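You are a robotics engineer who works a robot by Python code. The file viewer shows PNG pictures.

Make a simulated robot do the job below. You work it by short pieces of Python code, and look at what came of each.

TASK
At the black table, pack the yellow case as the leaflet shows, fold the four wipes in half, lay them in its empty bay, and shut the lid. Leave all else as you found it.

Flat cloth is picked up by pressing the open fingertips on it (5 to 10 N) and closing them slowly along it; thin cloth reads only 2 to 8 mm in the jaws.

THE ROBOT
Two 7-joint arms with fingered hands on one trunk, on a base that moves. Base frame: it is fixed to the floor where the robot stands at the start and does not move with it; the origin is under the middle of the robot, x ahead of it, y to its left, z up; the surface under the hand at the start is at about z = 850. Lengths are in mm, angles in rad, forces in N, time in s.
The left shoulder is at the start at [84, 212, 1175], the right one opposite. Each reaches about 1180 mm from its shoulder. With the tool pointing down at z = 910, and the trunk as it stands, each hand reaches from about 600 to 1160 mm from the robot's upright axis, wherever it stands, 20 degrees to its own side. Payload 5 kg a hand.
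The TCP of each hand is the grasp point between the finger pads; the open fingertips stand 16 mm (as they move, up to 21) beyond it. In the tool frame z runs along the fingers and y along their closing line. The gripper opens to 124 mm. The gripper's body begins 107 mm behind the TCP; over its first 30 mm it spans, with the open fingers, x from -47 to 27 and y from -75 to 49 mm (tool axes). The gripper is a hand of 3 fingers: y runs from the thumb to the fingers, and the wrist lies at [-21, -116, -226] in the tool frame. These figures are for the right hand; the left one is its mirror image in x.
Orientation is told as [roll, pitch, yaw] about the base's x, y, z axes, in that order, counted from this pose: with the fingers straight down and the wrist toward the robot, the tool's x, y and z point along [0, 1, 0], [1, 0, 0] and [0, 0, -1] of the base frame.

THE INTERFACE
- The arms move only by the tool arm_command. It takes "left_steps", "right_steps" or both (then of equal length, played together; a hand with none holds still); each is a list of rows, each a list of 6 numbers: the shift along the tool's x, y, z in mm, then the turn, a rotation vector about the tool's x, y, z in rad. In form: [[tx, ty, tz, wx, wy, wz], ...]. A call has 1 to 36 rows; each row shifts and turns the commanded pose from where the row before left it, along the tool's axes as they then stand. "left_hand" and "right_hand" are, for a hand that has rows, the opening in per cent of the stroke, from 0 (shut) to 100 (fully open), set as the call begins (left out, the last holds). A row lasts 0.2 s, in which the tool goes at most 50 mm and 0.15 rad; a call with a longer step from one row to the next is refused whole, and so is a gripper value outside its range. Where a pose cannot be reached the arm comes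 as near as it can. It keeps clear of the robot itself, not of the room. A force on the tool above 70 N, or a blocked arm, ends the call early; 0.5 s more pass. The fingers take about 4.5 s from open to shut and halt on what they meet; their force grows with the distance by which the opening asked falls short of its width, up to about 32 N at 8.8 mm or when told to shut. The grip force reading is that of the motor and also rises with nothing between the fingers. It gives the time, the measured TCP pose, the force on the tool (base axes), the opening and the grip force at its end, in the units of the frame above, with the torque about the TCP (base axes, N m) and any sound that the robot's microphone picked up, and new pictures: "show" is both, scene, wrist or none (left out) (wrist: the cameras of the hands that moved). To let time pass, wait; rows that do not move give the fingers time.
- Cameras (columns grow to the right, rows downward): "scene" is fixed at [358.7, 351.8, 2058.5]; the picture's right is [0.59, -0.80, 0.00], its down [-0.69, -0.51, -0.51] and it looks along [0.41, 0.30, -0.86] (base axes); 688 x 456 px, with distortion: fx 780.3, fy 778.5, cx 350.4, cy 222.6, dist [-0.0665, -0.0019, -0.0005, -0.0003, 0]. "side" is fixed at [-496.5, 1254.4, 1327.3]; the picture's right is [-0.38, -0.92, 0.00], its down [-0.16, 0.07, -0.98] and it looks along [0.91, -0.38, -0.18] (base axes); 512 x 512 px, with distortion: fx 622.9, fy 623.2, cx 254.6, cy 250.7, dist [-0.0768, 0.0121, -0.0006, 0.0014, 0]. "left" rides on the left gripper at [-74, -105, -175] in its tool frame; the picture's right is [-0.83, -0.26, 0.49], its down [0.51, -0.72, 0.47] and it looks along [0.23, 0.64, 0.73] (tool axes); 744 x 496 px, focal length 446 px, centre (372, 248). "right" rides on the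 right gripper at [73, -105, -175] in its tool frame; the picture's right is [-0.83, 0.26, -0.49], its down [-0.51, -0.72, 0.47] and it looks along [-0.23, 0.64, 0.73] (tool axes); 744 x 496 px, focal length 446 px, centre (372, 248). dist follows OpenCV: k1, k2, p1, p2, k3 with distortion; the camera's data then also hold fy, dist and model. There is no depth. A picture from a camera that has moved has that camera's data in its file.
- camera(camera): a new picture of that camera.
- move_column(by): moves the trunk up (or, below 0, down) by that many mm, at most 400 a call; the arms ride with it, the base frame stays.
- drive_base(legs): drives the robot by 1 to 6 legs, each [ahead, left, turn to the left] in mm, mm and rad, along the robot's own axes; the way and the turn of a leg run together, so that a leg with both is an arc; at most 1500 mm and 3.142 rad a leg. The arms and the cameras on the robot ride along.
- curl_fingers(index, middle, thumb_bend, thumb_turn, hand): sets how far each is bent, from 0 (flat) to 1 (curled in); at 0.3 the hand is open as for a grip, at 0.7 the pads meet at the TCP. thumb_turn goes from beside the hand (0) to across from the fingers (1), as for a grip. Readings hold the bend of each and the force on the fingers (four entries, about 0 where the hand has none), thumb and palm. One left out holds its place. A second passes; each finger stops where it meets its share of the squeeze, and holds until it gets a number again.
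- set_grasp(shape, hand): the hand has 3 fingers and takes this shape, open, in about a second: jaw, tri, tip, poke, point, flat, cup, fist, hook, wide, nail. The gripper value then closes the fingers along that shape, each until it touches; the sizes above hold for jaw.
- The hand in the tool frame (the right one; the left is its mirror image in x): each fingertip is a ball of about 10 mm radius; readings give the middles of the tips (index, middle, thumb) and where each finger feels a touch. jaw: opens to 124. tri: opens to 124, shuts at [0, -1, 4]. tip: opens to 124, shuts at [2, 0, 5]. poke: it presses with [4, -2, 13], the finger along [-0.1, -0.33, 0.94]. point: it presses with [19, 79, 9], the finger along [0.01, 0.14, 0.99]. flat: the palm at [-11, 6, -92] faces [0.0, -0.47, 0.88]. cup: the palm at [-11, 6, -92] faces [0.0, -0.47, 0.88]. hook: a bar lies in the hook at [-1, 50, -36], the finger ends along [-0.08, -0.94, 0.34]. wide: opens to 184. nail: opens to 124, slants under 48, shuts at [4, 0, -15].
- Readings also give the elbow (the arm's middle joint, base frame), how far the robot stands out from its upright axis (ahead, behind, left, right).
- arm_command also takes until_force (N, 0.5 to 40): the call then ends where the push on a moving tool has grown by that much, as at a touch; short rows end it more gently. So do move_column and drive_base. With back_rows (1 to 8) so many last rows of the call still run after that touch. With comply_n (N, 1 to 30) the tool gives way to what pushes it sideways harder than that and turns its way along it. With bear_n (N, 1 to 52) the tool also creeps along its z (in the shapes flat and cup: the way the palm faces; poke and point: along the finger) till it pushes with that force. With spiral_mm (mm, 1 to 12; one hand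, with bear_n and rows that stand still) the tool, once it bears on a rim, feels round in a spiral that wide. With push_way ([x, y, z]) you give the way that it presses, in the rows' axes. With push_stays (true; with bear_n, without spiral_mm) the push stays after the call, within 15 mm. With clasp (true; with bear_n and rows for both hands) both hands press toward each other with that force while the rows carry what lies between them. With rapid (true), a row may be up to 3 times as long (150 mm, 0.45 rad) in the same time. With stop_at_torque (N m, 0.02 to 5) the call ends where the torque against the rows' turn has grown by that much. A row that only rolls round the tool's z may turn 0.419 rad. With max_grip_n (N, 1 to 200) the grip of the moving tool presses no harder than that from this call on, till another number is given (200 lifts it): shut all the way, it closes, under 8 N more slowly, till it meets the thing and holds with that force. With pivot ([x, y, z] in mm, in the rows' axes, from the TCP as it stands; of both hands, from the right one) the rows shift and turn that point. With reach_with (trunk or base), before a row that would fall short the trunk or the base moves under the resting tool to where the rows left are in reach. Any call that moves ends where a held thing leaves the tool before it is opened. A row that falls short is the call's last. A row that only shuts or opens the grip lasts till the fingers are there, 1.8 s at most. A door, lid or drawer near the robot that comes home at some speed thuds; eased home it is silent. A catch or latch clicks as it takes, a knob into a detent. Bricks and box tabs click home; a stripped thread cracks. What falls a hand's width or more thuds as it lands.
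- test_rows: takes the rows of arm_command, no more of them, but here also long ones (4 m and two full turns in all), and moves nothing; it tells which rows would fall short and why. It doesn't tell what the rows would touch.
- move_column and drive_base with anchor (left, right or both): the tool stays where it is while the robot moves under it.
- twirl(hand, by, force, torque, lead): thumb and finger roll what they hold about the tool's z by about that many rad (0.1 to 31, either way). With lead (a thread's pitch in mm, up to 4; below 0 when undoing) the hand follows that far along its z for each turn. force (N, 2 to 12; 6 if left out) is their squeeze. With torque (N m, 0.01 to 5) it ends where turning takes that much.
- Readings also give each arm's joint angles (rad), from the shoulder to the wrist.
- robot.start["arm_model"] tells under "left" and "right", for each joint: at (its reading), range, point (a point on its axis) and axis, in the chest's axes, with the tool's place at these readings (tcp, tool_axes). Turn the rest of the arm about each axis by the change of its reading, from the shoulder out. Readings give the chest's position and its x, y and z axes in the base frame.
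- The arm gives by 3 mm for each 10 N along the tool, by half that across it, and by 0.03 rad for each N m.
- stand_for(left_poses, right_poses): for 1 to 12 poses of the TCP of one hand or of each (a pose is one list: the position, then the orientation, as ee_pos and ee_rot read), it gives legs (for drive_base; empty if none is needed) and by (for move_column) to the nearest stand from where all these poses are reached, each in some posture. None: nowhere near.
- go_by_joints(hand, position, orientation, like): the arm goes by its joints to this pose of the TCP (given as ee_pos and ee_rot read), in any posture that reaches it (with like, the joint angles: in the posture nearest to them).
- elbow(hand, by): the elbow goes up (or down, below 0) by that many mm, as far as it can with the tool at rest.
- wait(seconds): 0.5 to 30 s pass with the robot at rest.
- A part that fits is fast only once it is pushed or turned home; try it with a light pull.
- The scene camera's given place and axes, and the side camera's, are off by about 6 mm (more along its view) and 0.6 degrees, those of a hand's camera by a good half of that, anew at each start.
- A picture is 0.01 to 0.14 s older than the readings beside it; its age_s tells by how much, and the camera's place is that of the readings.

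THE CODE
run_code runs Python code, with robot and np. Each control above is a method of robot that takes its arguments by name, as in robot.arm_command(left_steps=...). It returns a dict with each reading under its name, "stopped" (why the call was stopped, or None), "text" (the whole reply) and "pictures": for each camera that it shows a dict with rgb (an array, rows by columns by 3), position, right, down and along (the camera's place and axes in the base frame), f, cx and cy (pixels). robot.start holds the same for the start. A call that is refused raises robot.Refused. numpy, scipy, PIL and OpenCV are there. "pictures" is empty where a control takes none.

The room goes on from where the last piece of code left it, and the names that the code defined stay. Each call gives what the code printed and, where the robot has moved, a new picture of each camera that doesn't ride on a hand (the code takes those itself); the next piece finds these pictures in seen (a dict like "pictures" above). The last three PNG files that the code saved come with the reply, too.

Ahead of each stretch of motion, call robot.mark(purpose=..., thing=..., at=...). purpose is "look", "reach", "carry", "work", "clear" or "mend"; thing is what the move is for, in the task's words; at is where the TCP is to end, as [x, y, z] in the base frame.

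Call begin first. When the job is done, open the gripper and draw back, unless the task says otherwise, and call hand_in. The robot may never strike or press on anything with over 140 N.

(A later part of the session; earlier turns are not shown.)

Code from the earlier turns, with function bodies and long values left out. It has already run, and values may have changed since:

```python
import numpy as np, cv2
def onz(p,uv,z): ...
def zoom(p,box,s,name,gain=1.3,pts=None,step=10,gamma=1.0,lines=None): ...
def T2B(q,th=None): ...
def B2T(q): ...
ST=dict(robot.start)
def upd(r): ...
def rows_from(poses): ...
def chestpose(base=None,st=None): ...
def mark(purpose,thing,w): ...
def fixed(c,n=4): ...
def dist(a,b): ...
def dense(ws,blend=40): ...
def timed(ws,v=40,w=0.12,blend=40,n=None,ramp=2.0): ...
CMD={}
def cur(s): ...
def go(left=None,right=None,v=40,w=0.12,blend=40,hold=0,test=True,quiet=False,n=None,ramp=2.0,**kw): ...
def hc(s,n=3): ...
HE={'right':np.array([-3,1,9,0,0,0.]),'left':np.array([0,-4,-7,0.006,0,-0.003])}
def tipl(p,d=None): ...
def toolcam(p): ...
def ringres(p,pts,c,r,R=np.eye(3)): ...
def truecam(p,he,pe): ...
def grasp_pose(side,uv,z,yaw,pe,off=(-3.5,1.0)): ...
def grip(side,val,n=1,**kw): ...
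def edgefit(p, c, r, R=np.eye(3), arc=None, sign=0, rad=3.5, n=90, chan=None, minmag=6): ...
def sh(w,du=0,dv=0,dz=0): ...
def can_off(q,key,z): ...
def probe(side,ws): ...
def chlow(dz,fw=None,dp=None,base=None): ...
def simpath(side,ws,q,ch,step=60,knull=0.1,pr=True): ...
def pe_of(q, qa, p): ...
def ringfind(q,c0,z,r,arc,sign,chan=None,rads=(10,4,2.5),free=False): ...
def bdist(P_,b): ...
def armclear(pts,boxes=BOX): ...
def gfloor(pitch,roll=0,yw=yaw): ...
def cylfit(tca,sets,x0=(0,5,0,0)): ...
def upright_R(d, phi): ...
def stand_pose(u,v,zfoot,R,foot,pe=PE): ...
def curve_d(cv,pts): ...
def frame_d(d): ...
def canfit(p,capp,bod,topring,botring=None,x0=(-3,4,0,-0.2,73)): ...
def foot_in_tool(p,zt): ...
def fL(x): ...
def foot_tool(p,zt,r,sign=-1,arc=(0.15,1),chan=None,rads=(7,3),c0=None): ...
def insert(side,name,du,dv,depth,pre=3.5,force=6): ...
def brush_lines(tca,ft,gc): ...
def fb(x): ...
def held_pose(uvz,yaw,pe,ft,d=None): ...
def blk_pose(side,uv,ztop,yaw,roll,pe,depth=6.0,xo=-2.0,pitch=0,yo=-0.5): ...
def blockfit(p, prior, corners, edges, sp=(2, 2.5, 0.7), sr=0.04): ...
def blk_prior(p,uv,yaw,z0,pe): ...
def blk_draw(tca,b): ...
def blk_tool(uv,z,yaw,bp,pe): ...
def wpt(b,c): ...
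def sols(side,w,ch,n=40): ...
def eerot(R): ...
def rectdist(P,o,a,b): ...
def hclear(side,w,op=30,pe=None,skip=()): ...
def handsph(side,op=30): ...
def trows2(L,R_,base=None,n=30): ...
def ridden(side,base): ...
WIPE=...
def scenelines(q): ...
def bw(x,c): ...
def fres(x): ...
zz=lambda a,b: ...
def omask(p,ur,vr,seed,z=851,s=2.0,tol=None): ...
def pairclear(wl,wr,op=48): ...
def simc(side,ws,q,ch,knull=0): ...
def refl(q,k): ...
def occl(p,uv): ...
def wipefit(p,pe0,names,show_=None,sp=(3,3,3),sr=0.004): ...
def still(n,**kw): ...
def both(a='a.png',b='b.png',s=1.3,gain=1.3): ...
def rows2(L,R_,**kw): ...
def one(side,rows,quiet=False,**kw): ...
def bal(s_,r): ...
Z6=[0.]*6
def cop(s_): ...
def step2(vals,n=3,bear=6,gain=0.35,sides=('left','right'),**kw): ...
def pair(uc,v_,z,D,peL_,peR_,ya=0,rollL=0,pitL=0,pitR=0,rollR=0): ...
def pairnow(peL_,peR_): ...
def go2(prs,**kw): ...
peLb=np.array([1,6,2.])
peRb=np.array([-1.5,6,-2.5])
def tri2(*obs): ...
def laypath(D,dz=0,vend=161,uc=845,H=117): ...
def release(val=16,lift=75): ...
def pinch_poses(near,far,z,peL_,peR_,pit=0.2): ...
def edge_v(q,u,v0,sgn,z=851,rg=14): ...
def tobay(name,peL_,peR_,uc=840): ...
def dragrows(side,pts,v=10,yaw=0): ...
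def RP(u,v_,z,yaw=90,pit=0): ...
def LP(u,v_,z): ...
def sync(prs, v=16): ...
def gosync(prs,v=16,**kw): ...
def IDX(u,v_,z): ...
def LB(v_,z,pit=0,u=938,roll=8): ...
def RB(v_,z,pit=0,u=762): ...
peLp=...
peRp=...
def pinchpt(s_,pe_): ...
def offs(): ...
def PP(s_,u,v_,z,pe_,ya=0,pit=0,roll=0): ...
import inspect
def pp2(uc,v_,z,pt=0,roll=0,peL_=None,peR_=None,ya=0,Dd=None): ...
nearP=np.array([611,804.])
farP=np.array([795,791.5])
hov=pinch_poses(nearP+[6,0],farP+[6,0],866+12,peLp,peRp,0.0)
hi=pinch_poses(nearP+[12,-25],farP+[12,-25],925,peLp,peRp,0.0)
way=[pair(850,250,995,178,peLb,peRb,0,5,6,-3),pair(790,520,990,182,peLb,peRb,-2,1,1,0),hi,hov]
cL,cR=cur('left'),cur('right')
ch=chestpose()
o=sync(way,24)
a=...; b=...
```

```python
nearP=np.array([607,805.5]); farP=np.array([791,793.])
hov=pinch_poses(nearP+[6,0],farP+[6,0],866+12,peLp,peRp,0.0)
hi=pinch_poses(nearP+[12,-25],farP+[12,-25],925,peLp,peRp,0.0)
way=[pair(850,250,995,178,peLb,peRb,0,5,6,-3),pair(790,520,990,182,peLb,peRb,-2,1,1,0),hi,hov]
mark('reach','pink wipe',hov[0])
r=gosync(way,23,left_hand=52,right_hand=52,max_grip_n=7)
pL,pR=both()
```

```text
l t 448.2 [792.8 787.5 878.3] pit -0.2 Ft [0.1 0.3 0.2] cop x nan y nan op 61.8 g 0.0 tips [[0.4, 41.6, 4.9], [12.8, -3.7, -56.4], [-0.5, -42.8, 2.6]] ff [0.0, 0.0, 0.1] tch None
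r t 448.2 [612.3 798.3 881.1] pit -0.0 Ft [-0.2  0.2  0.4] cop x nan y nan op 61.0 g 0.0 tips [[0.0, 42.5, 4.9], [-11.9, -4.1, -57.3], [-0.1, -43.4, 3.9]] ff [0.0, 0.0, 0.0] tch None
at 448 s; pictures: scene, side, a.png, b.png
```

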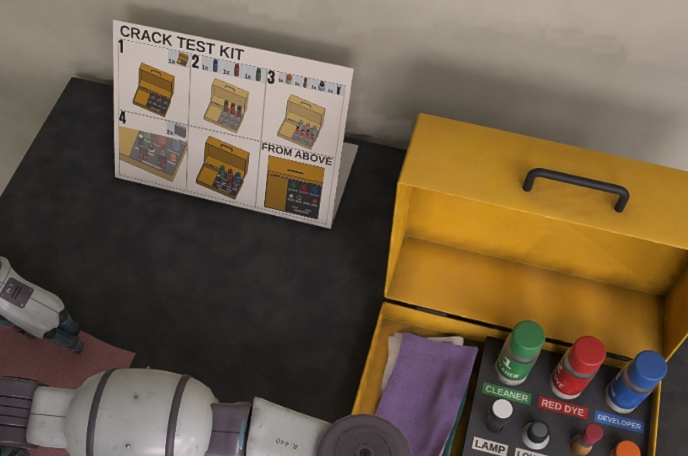

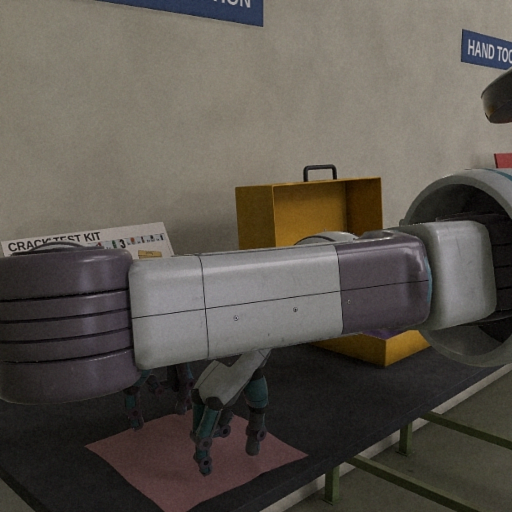

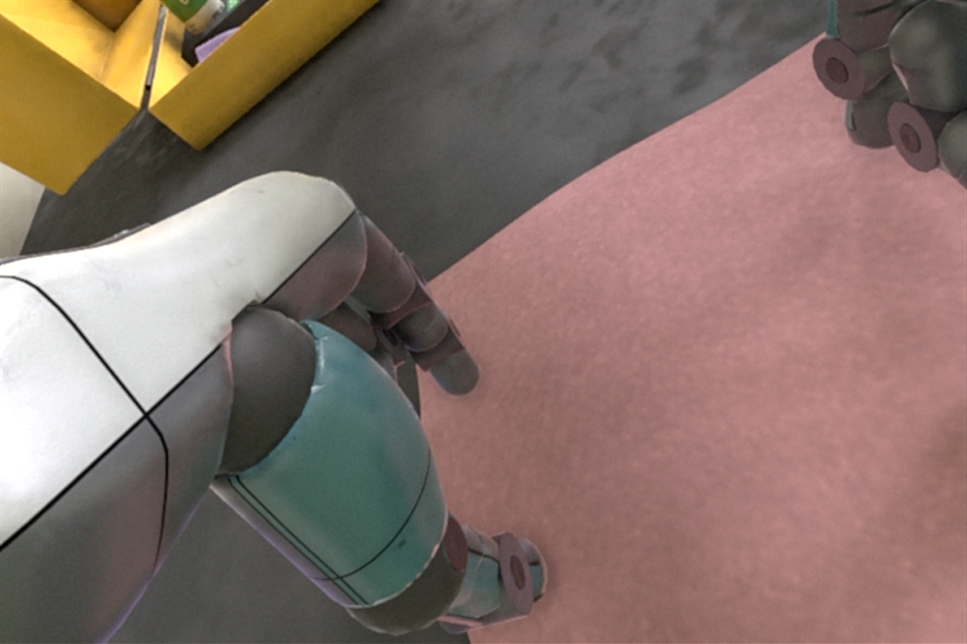

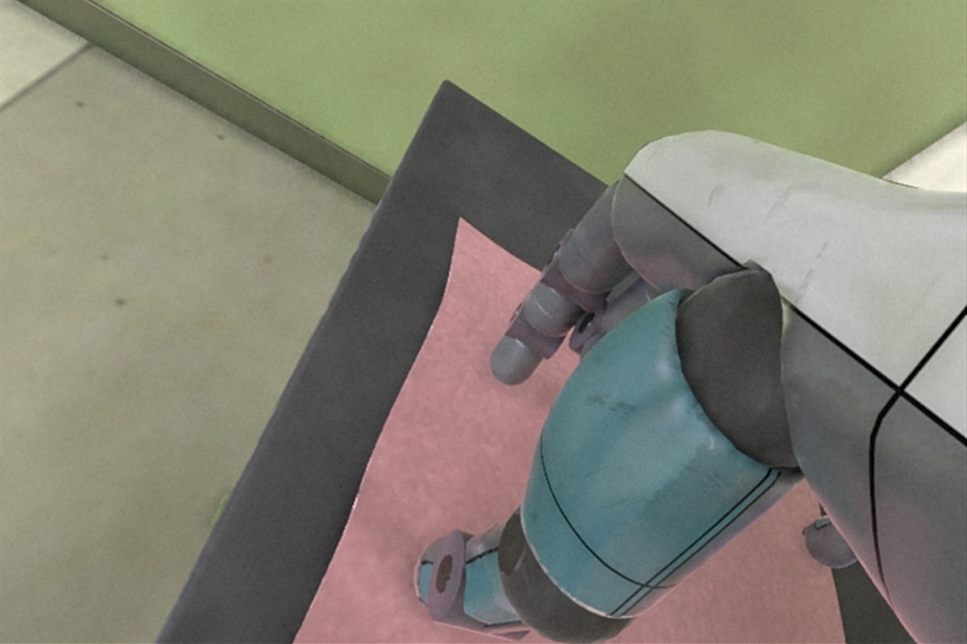

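```python
qR=truecam(pR,HE['right'],np.r_[T2B(peRp),0,0,0]); qL=truecam(pL,HE['left'],np.r_[T2B(peLp),0,0,0])
print('L pinch',pinchpt('left',peLp).round(1),'R pinch',pinchpt('right',peRp).round(1))
print('left cam, right edge'); 
for px in [(428,280),(490,238),(560,187),(640,143),(720,98),(820,35)]: print(B2T(onz(qL,np.array(px)/1.3,851)).round())
print('left cam, far edge')
for px in [(417,375),(421,420),(440,475),(470,640)]: print(B2T(onz(qL,np.array(px)/1.3,851)).round())
print('right cam, left edge')
for px in [(460,217),(500,245),(540,268)]: print(B2T(onz(qR,np.array(px)/1.3,851)).round())
print('right cam, near edge')
for px in [(450,275),(418,355),(370,460),(330,560),(297,640)]: print(B2T(onz(qR,np.array(px)/1.3,851)).round())
print('right cam far edge',[B2T(onz(qR,np.array(px)/1.3,851)).round() for px in [(832,570),(842,640)]])
print('table corner',B2T(onz(qR,np.array((446,79))/1.3,850)).round(),[B2T(onz(qR,np.array(px)/1.3,850)).round() for px in [(300,365),(160,640)]])
```

```text
L pinch [792.4 793.7 877.3] R pinch [608.8 805.5 875.1]
left cam, right edge
[796. 665. 851.]
[754. 667. 851.]
[708. 666. 851.]
[664. 674. 851.]
[623. 681. 851.]
[573. 684. 851.]
left cam, far edge
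[820. 719. 851.]
[825. 744. 851.]
[824. 776. 851.]
[832. 842. 851.]
right cam, left edge
[577. 934. 851.]
[602. 931. 851.]
[628. 931. 851.]
right cam, near edge
[582. 895. 851.]
[580. 846. 851.]
[576. 796. 851.]
[575. 760. 851.]
[574. 736. 851.]
right cam far edge [array([834., 843., 851.]), array([833., 809., 851.])]
table corner [ 540. 1035.  850.] [array([539., 819., 850.]), array([539., 726., 850.])]
at 448 s; pictures: none, as the robot has not moved
```

```python
mark('work','pink wipe',sh(cur('left'),0,0,-12))
r=step2(None,7,bear=5)
```

```text
l t 450.1 [792.7 788.3 865.6] pit -0.2 Ft [ 0.1  0.3 -0. ] cop x nan y nan op 61.8 g 0.0 tips [[0.4, 41.6, 4.9], [12.8, -3.7, -56.4], [-0.5, -42.8, 2.6]] ff [0.1, 0.0, 0.0] tch None
r t 450.1 [612.8 797.9 867.2] pit -0.0 Ft [0.4 0.3 0.4] cop x nan y nan op 61.0 g 0.1 tips [[0.0, 42.5, 4.9], [-11.9, -4.1, -57.3], [-0.1, -43.4, 3.9]] ff [0.0, 0.1, 0.1] tch None
at 450 s; pictures: scene, side
```

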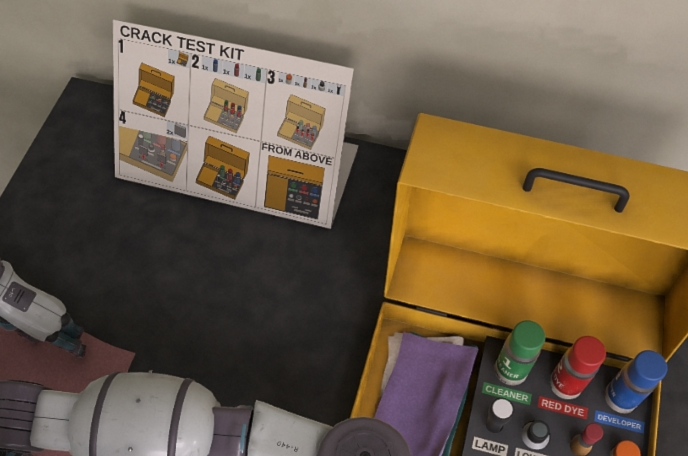

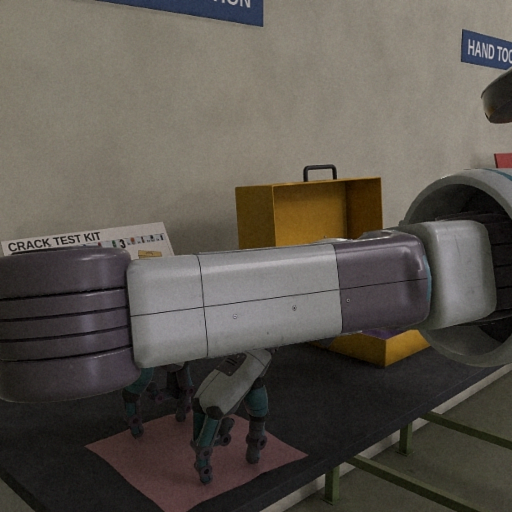

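```python
print(r['text'])
r=step2(None,5,bear=5)
```

```text
time_s: 450.1
left_ee_pos: [448.6, 1024.0, 865.6]
left_ee_rot: [0.003, 0.003, -1.259]
left_ft_force: [0.2, -0.3, 0.0]
left_mean force: [0.28, -0.2, -0.02]
left_wrist_torque: [0.05, 0.02, -0.01]
left_opening: 61.8
left_gripper_force: 0.0
left_shape: tip
left_bend: [0.49, 0.93, 0.51, 1.0]
left_finger forces: [0.1, 0.0, 0.0, 0.0, 0.0, 0.0]
left_fingertips: [[0.4, 41.6, 4.9], [12.8, -3.7, -56.4], [-0.5, -42.8, 2.6]]
left_joint angles: [1.864, 1.728, -1.532, 2.025, 2.129, -1.07, -1.239]
left_elbow: [6.0, 1208.8, 1186.9]
right_ee_pos: [277.7, 967.0, 867.2]
right_ee_rot: [-0.003, 0.0, 1.878]
right_ft_force: [-0.5, 0.2, -0.4]
right_mean force: [-0.23, 0.12, -0.42]
right_wrist_torque: [0.0, -0.06, -0.03]
right_opening: 61.0
right_gripper_force: 0.1
right_shape: tip
right_bend: [0.49, 0.93, 0.5, 1.0]
right_finger forces: [0.0, 0.1, 0.1, 0.0, 0.1, 0.1]
right_fingertips: [[0.0, 42.5, 4.9], [-11.9, -4.1, -57.3], [-0.1, -43.4, 3.9]]
right_joint angles: [1.92, -0.206, -1.63, 1.871, 1.187, -0.991, 0.312]
right_elbow: [539.9, 470.9, 1081.0]
left joints allow a turn about the tool's z of: [2.443, -1.396]
right joints allow a turn about the tool's z of: [1.222, -1.222]
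trunk travel left (down, up): [-370.0, 194.0]
robot x, y, heading: [1.0, 519.1, 0.064]
stands out: [620.0, 280.0, 770.0, 290.0]
chest position: [67.8, 521.7, 1186.1]
chest axes: [[0.8508, 0.0507, -0.5231], [-0.0595, 0.9982, 0.0], [0.5221, 0.0312, 0.8523]]
l t 451.5 [792.6 787.7 863.9] pit -0.1 Ft [ 0.8  0.  -3.1] cop x -0 y -33 op 64.0 g 0.1 tips [[0.0, 41.0, 5.0], [12.8, -3.7, -56.4], [-0.5, -42.8, 2.6]] ff [0.1, 0.0, 1.1] tch [None, None, [-5.1, -48.3, 16.4]]
r t 451.5 [613.1 797.9 866.7] pit 0.1 Ft [-1.6  0.1 -5.4] cop x -6 y -4 op 64.4 g 0.1 tips [[0.0, 42.5, 4.9], [-11.9, -4.1, -57.3], [-0.1, -43.4, 3.9]] ff [3.0, 0.0, 1.4] tch [[4.2, 46.0, 16.4], None, [4.9, -47.9, 15.8]]
at 452 s; pictures: scene, side
```

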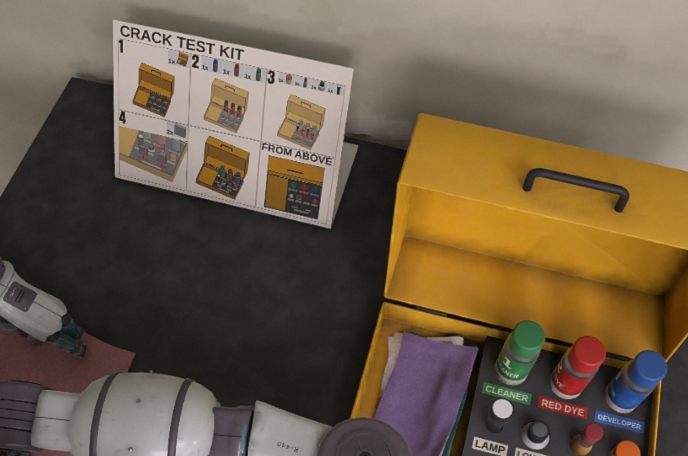

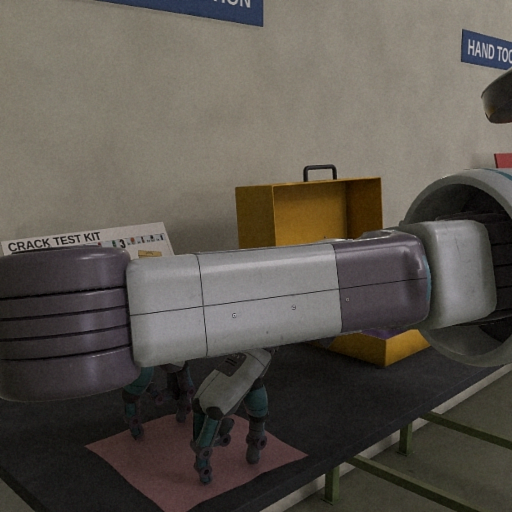

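```python
r=step2(None,3,bear=5,gain=0.45)
```

```text
l t 452.4 [792.5 787.9 864.3] pit -0.0 Ft [ 0.1 -1.3 -5.6] cop x -5 y 30 op 64.0 g 0.1 tips [[0.2, 41.1, 5.1], [12.8, -3.7, -56.4], [-0.5, -42.8, 2.6]] ff [0.4, 0.0, 0.1] tch [[-4.0, 44.8, 16.0], None, None]
r t 452.4 [613.  797.6 866.3] pit 0.3 Ft [-0.7 -0.2 -3.2] cop x -8 y 46 op 64.4 g 0.1 tips [[0.0, 42.5, 4.9], [-11.9, -4.1, -57.3], [0.2, -43.5, 2.8]] ff [3.7, 0.0, 0.1] tch [[3.5, 46.1, 15.5], None, None]
at 452 s; pictures: scene, side
```

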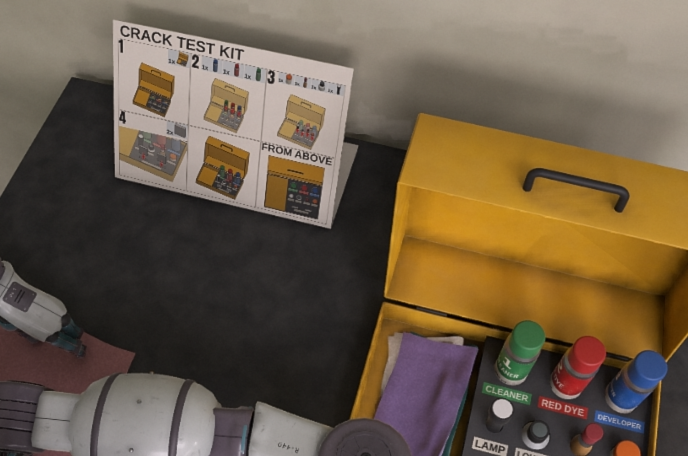

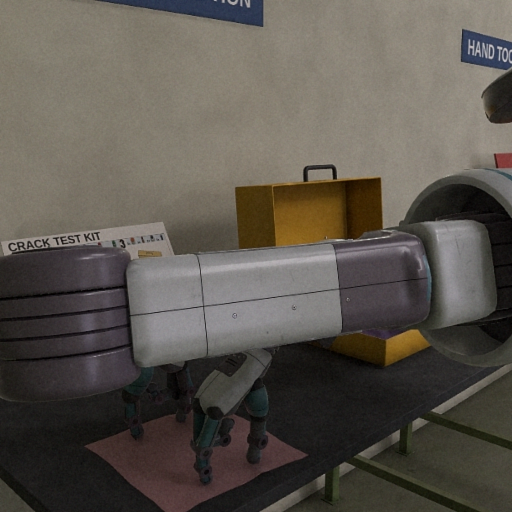

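```python
r=step2(None,3,bear=5,gain=0.28)
```

```text
l t 453.5 [792.4 788.2 864.4] pit -0.1 Ft [ 0.4 -1.6 -4.5] cop x -1 y 26 op 64.8 g 0.1 tips [[0.2, 42.1, 4.6], [12.8, -3.7, -56.4], [-0.5, -42.8, 2.6]] ff [0.2, 0.1, 0.1] tch None
r t 453.5 [612.2 797.9 866.7] pit 0.3 Ft [ 0.3 -0.5 -6. ] cop x 1 y -38 op 65.1 g 0.1 tips [[0.0, 42.5, 4.9], [-11.9, -4.1, -57.3], [0.0, -44.3, 4.0]] ff [1.0, 0.0, 5.4] tch [[4.2, 45.8, 15.9], None, [5.2, -48.9, 15.5]]
at 454 s; pictures: scene, side
```

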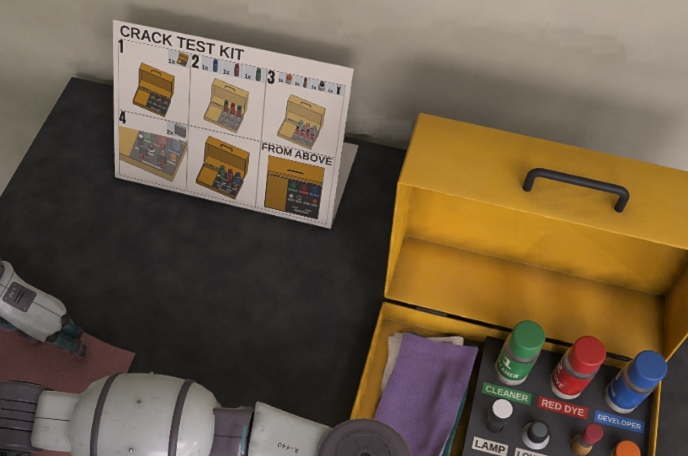

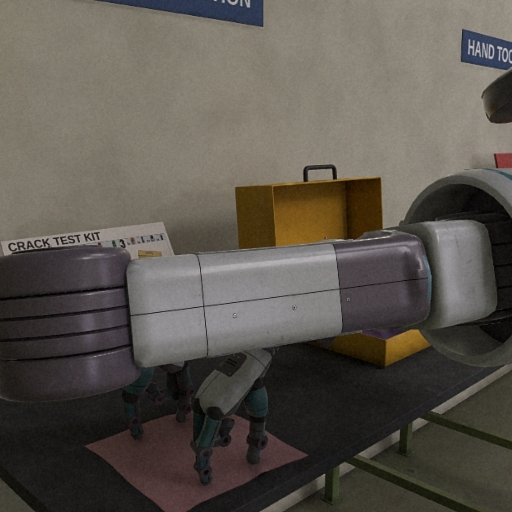

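```python
r=step2(0,3,bear=4,gain=0.15,max_grip_n=7)
pL,pR=both()
```

```text
l t 454.6 [792.3 787.  864.6] pit -0.1 Ft [-0.1  2.  -4.8] cop x -3 y 12 op 54.0 g 0.1 tips [[0.1, 38.7, 4.7], [12.8, -3.9, -57.6], [-0.5, -35.0, 3.2]] ff [1.2, 0.0, 0.0] tch [[-3.9, 41.8, 16.9], None, None]
r t 454.6 [611.8 797.6 867.2] pit 0.3 Ft [-0.2 -1.1 -5.3] cop x 0 y -9 op 51.8 g 0.1 tips [[0.0, 32.4, 5.1], [-11.9, -4.1, -57.3], [0.6, -41.5, 3.3]] ff [1.9, 0.0, 4.1] tch [[3.9, 35.7, 16.8], None, [4.8, -46.9, 16.2]]
at 457 s; pictures: scene, side, a.png, b.png
```

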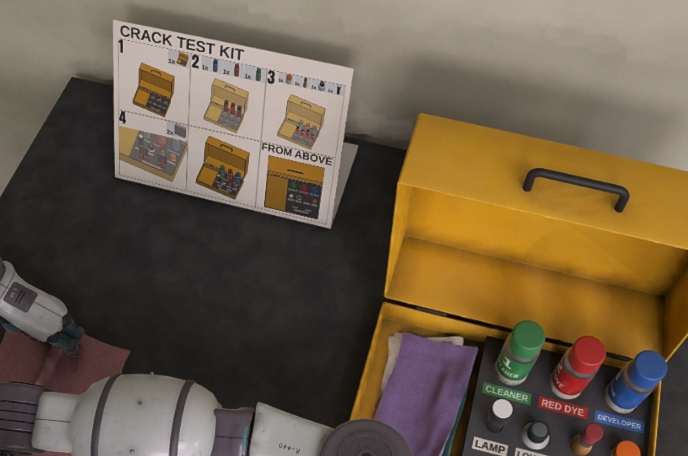

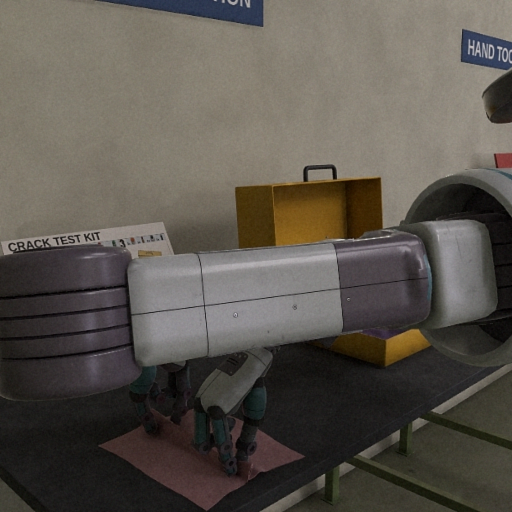

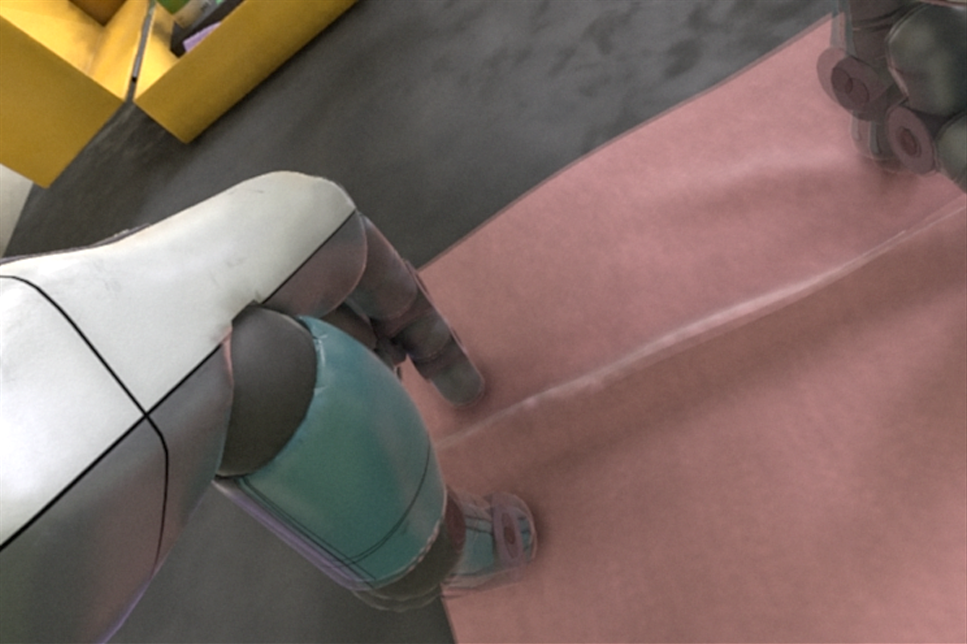

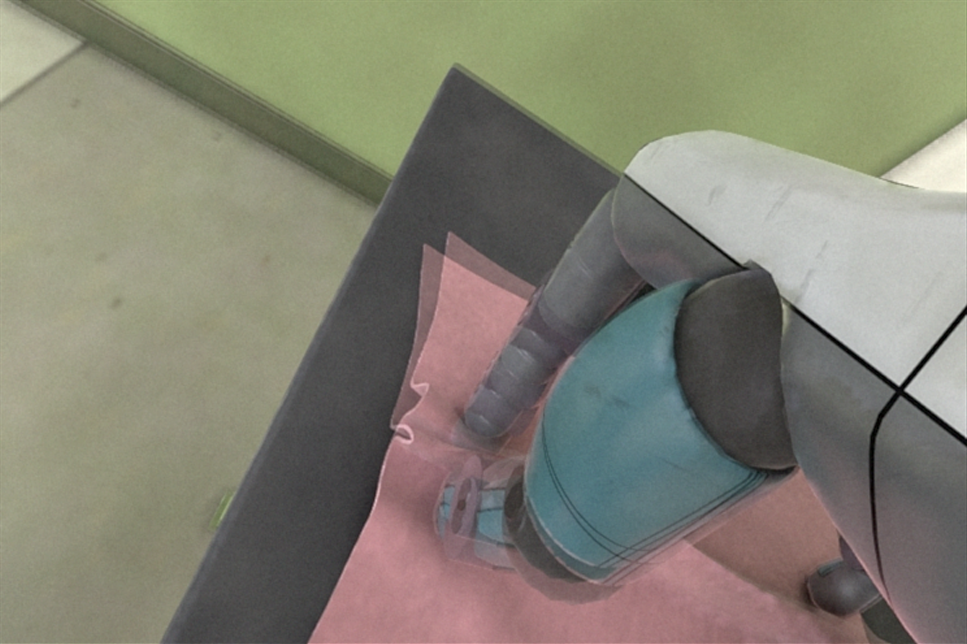

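```python
pL,pR=both()
r=upd(robot.camera(camera='left'))
for s_ in ('left','right'): print(s_,ST[s_+'_opening'],ST[s_+'_gripper_force'],ST[s_+'_fingertips'],ST[s_+'_ft_force'],ST[s_+'_ee_pos'])
print(r['text'][:1500])
```

```text
left 54.0 0.1 [[0.1, 38.7, 4.7], [12.8, -3.9, -57.6], [-0.5, -35.0, 3.2]] [0.5, -2.0, 4.8] [448.7, 1022.6, 864.6]
right 51.8 0.1 [[0.0, 32.4, 5.1], [-11.9, -4.1, -57.3], [0.6, -41.5, 3.3]] [0.5, -1.0, 5.3] [276.9, 966.3, 867.2]
taken
at 457 s; pictures: a.png, b.png
```

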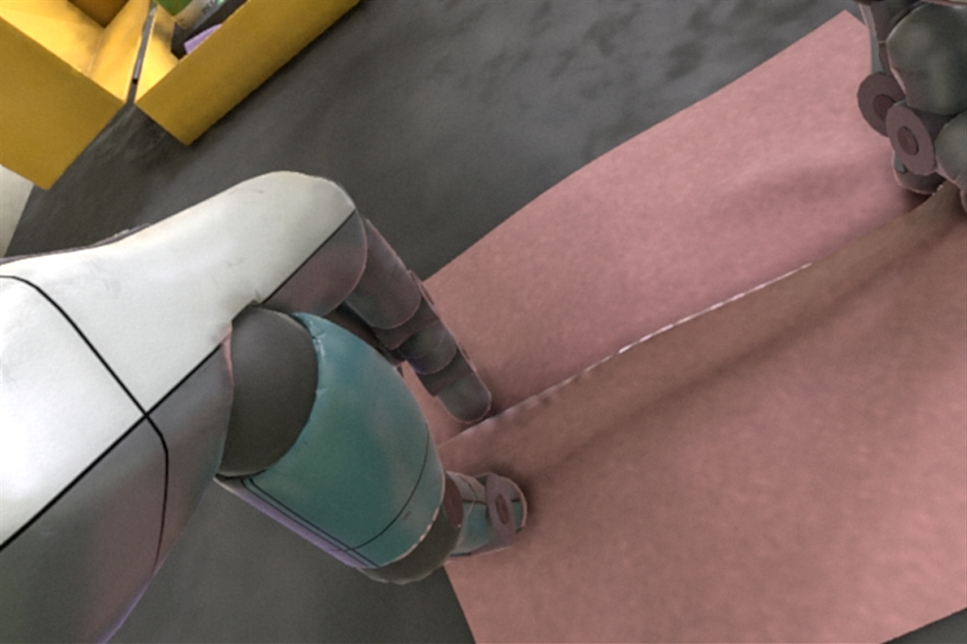

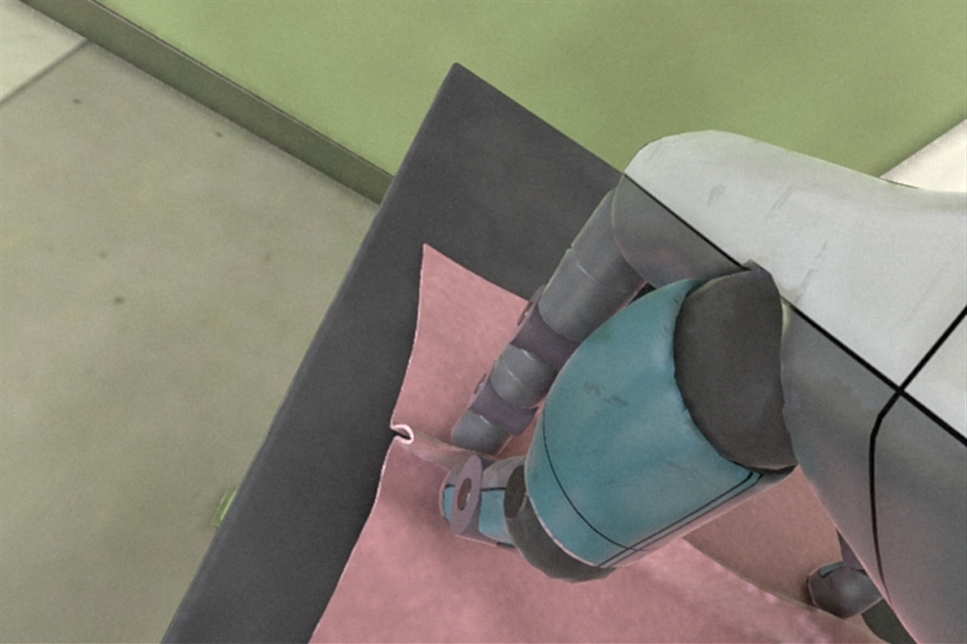

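```python
r=upd(robot.arm_command(left_steps=[Z6]*5,right_steps=[Z6]*5,left_hand=0,right_hand=0,max_grip_n=7)); CMD.clear()
bal('left',r); bal('right',r)
pL,pR=both()
```

```text
l t 458.0 [792.2 785.7 865.9] pit 0.1 Ft [ 1.2  4.7 -7.1] cop x -5 y 7 op 0.0 g 6.9 tips [[-4.0, 14.3, 7.2], [12.8, -3.9, -59.6], [-1.3, -7.0, 3.7]] ff [1.8, 0.0, 0.0] tch [[-5.8, 17.8, 18.3], None, None]
r t 458.0 [611.4 796.9 867.3] pit 0.1 Ft [ 0.6 -2.1 -4.3] cop x 6 y -19 op 0.0 g 6.7 tips [[3.6, 3.4, 5.5], [-12.1, -3.4, -70.8], [-0.3, -14.4, 3.9]] ff [0.0, 0.0, 4.2] tch [None, None, [5.1, -19.9, 15.7]]
at 459 s; pictures: scene, side, a.png, b.png
```

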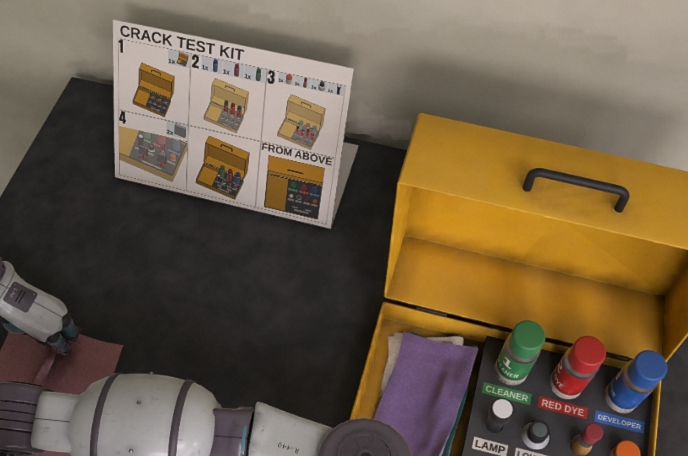

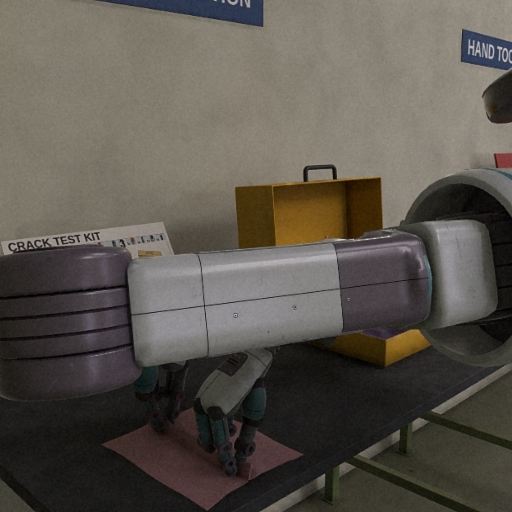

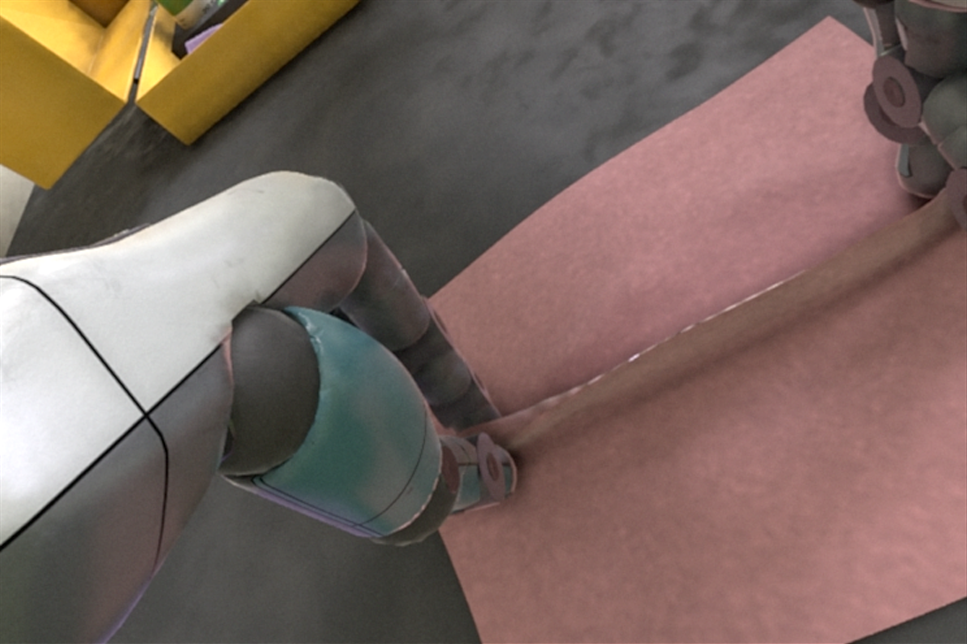

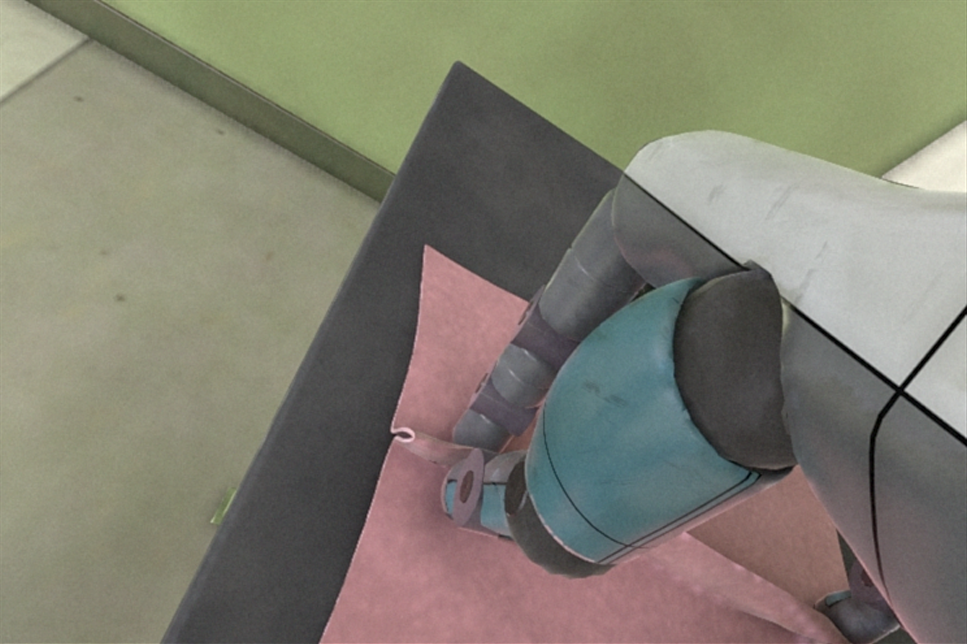

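```python
qR=truecam(pR,HE['right'],np.r_[T2B(peRp),0,0,0]); qL=truecam(pL,HE['left'],np.r_[T2B(peLp),0,0,0])
print('L pinch',pinchpt('left',peLp).round(1),'R pinch',pinchpt('right',peRp).round(1))
print('right edge',[B2T(onz(qL,np.array(px)/1.3,851)).round() for px in [(430,298),(480,252),(560,192),(700,100),(828,16)]])
print('left edge (left cam)',[B2T(onz(qL,np.array(px)/1.3,851)).round() for px in [(855,642),(965,597)]])
print('left edge (right cam)',[B2T(onz(qR,np.array(px)/1.3,851)).round() for px in [(426,244),(480,272),(525,297)]])
print('ridge base right cam',[B2T(onz(qR,np.array(px)/1.3,851)).round() for px in [(393,432),(391,443)]],[B2T(onz(qR,np.array((413,435))/1.3,z)).round() for z in (865,870,875,880)])
ps=fixed('side',3); zoom(ps,(90,380,320,512),4,'c.png',gain=2.0,gamma=0.8,step=10)
for px in [(104,445),(208,506),(302,455)]: print(B2T(onz(ps,px,851)).round())
zoom(pR,(280,290,420,410),6,'d.png',gain=1.3,step=10)
```

```text
L pinch [788.9 787.8 863.2] R pinch [605.9 799.1 861. ]
right edge [array([793., 689., 851.]), array([759., 683., 851.]), array([709., 680., 851.]), array([633., 684., 851.]), array([571., 688., 851.])]
left edge (left cam) [array([718., 890., 851.]), array([689., 891., 851.])]
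left edge (right cam) [array([563., 890., 851.]), array([591., 891., 851.]), array([615., 892., 851.])]
ridge base right cam [array([576., 801., 851.]), array([577., 797., 851.])] [array([580., 796., 865.]), array([578., 794., 870.]), array([577., 791., 875.]), array([575., 789., 880.])]
[810. 890. 851.]
[568. 880. 851.]
[570. 691. 851.]
at 459 s; pictures: c.png, d.png
```

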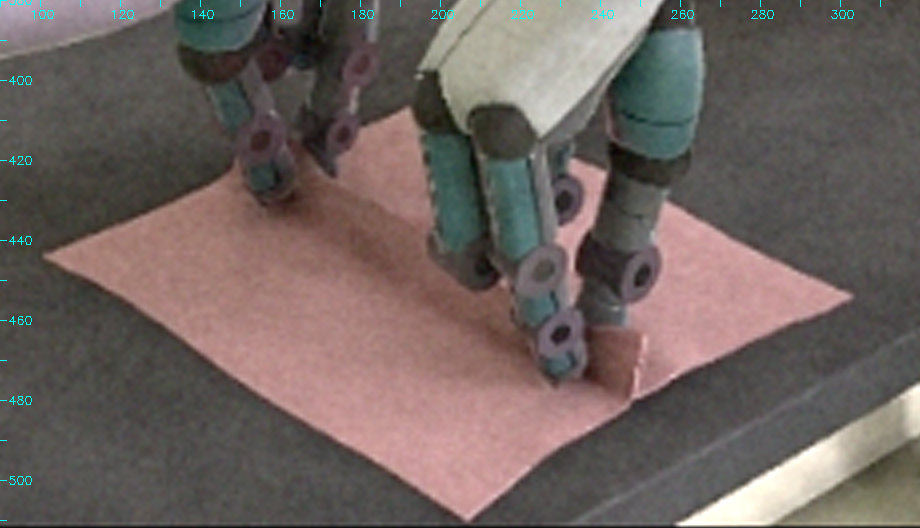

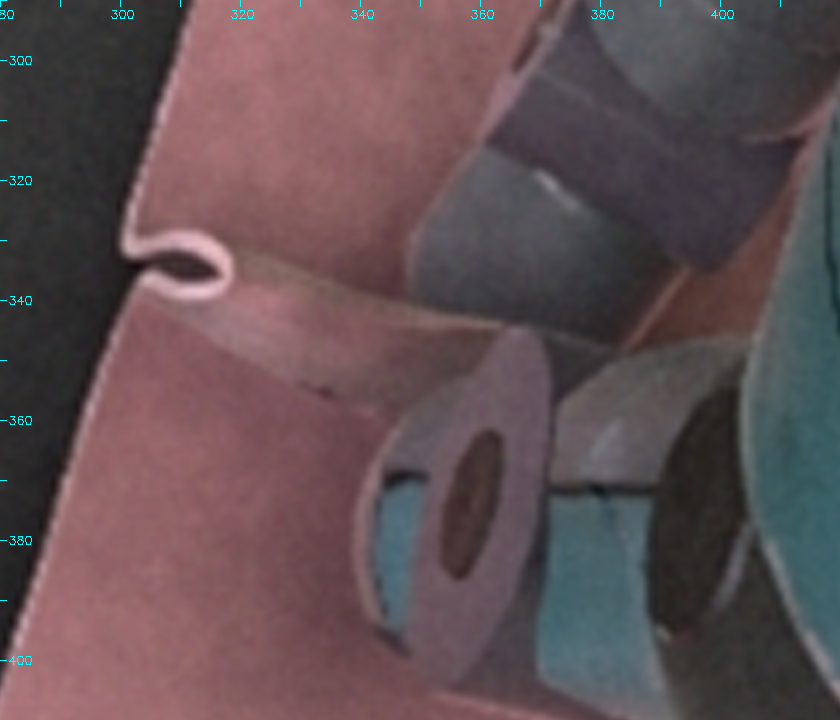

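```python
r=upd(robot.arm_command(left_steps=[Z6]*2,right_steps=[Z6]*2,left_hand=0,right_hand=0,max_grip_n=13)); CMD.clear()
bal('left',r); bal('right',r)
OFF=offs(); a0=pinchpt('left',peLp); b0=pinchpt('right',peRp)
D=np.linalg.norm((a0-b0)[:2])-3; c0=(a0+b0)/2; ya0=np.degrees(np.arctan2(a0[1]-b0[1],a0[0]-b0[0]))
print(OFF,a0,b0,D,ya0)
yaw_now=-3.9
def ppl(uc,v_,z,ya_line,ya_hand):
    e=np.array([np.cos(np.radians(ya_line)),np.sin(np.radians(ya_line))])*D/2
    return PP('left',uc+e[0],v_+e[1],z,peLp,ya_hand,0,0),PP('right',uc-e[0],v_-e[1],z,peRp,ya_hand,0,0)
up=[ppl(c0[0],c0[1],880,ya0,yaw_now),ppl(c0[0],c0[1],930,ya0,yaw_now),ppl(c0[0]+4,c0[1]-4,1000,ya0*0.6,yaw_now*0.6)]
mark('work','pink wipe',up[-1][0])
r=gosync(up,9)
pL,pR=both()
```

```text
l t 459.2 [791.9 786.2 865.8] pit -0.0 Ft [ 0.5  3.4 -7.2] cop x -6 y 12 op 0.0 g 13.4 tips [[-3.1, 12.7, 7.1], [12.9, -3.0, -70.8], [0.4, -7.4, 3.4]] ff [1.4, 0.0, 0.1] tch [[-6.5, 17.6, 17.7], None, None]
r t 459.2 [611.6 797.  867.7] pit 0.1 Ft [-0.8 -2.  -4.8] cop x 5 y -4 op 0.0 g 12.9 tips [[5.6, 3.0, 5.5], [-12.1, -3.4, -70.8], [-0.3, -14.4, 3.9]] ff [0.0, 0.1, 2.9] tch [None, None, [5.1, -19.6, 16.8]]
{'left': array([-1.35,  2.65,  5.25]), 'right': array([ 2.65, -5.7 ,  4.7 ])} [789.99 789.16 863.27] [605.02 799.12 861.39] 182.24489246131193 -3.0827356547407536
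l t 463.6 [794.9 785.5 999.3] pit -0.4 Ft [0.4 0.4 0.1] cop x nan y nan op 0.0 g 12.9 tips [[-3.1, 12.7, 7.1], [12.9, -3.0, -70.8], [-1.9, -7.8, 3.0]] ff [0.0, 0.1, 0.0] tch None
r t 463.6 [ 617.5  791.3 1002.8] pit -0.0 Ft [0.1 0.3 0.5] cop x nan y nan op 0.0 g 12.7 tips [[5.6, 3.0, 5.5], [-12.1, -3.4, -70.8], [1.8, -15.5, 3.6]] ff [0.0, 0.0, 0.1] tch None
at 466 s; pictures: scene, side, a.png, b.png
```

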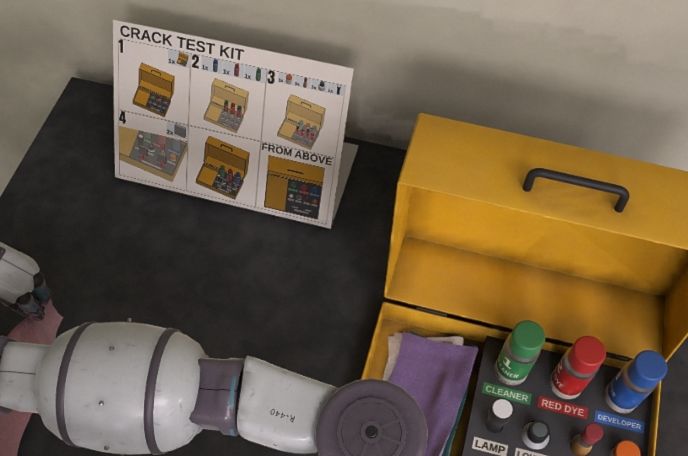

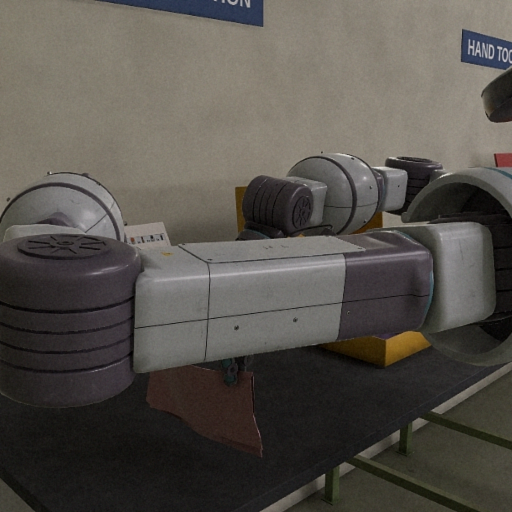

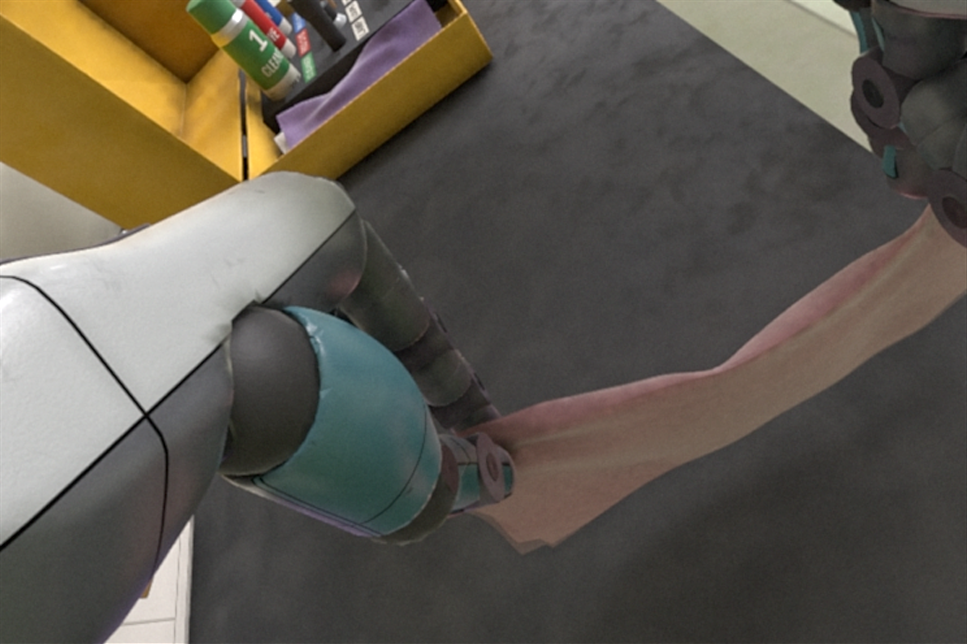

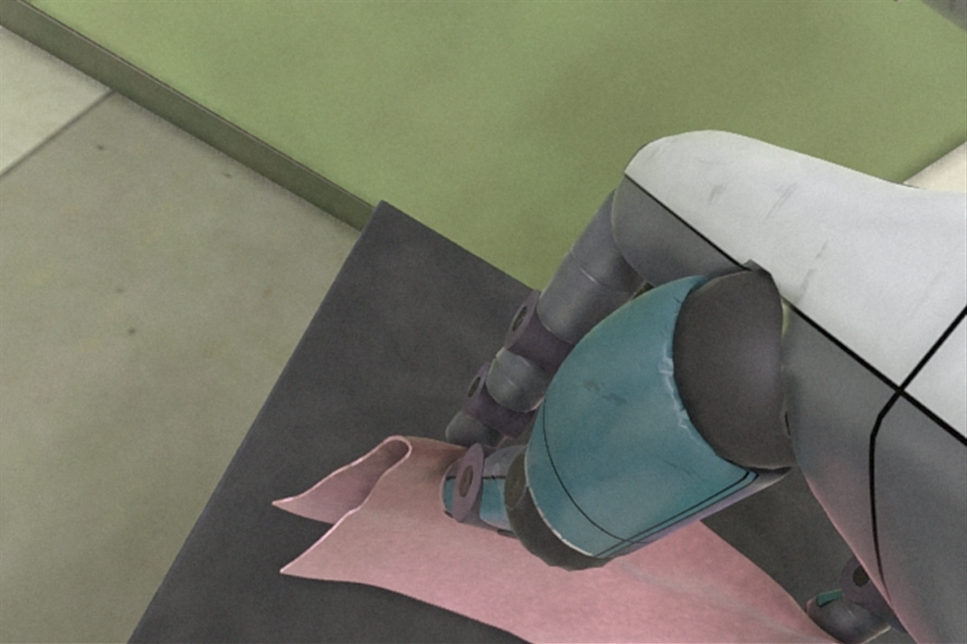

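```python
OFF=offs(); print(OFF)
carry=[pp2(770,590,1032,0,2,peLp,peRp,-1),pp2(830,420,1048,0,6),pp2(842,345,1049,0,8),pp2(842,272,1046,0,8)]
cL,cR=cur('left'),cur('right'); ch=chestpose()
simc('left',[cL]+[a for a,b in carry],np.array(ST['left_joint angles']),ch,0.1)
simc('right',[cR]+[b for a,b in carry],np.array(ST['right_joint angles']),ch,0.1)
print([ (hclear('left',a,5,peLb)[0],pairclear(a,b,5)) for a,b in carry],len(sync(carry,18)))
mark('carry','pink wipe',carry[-1][0])
r=gosync(carry,18)
pL,pR=both()
print(pinchpt('left',peLb),pinchpt('right',peRb))
```

```text
{'left': array([-2.5 ,  2.45,  5.05]), 'right': array([ 3.7 , -6.25,  4.55])}
   [ 864.  585. 1034.] [ 1.92  1.33 -1.16  2.02  1.96 -1.23 -0.62] err 0 elb [ 618. 1044. 1162.] (222, 'elbow', 'table')
   [ 922.  416. 1051.] [ 1.97  0.95 -1.16  1.87  1.71 -1.23 -0.39] err 0 elb [ 739.  915. 1147.] (188, 'fore', 'lid')
   [ 934.  341. 1052.] [ 1.99  0.8  -1.18  1.8   1.61 -1.22 -0.33] err 0 elb [ 773.  852. 1146.] (117, 'fore', 'lid')
   [ 934.  268. 1049.] [ 2.01  0.66 -1.21  1.72  1.55 -1.22 -0.27] err 0 elb [ 796.  788. 1145.] (53, 'fore', 'lid')
   [ 686.  590. 1038.] [ 2.1   0.21 -1.36  2.01  1.68 -1.12 -0.07] err 0 elb [ 636.   45. 1176.] (180, 'elbow', 'case')
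   [ 744.  420. 1055.] [ 2.01  0.48 -1.22  1.96  1.85 -1.3  -0.41] err 0 elb [ 562.  -64. 1141.] (164, 'fore', 'lid')
   [ 756.  345. 1056.] [ 1.98  0.59 -1.17  1.93  1.91 -1.36 -0.55] err 0 elb [ 523. -102. 1134.] (152, 'fore', 'lid')
   [ 756.  272. 1053.] [ 1.95  0.7  -1.14  1.91  1.96 -1.41 -0.67] err 0 elb [ 480. -135. 1128.] (151, 'fore', 'lid')
[((271, 'lidL', 9), 99), ((100, 'lidL', 9), 87), ((51, 'lidL', 8), 82), ((48, 'lidL', 6), 82)] 33
l t 473.9 [ 935.5  269.8 1050.2] pit 0.2 Ft [ 0.2  0.3 -0.1] cop x nan y nan op 0.0 g 12.8 tips [[-3.1, 12.7, 7.1], [12.9, -3.0, -70.8], [0.6, -7.1, 3.5]] ff [0.0, 0.1, 0.0] tch None
r t 473.9 [ 755.1  272.4 1052.6] pit 0.2 Ft [0.1 0.3 1. ] cop x nan y nan op 0.0 g 12.4 tips [[5.6, 3.0, 5.5], [-12.1, -3.4, -70.8], [1.8, -15.5, 3.6]] ff [0.1, 0.0, 0.0] tch None
[ 936.02  272.99 1046.79] [ 749.88  272.2  1045.51]
at 476 s; pictures: scene, side, a.png, b.png
```

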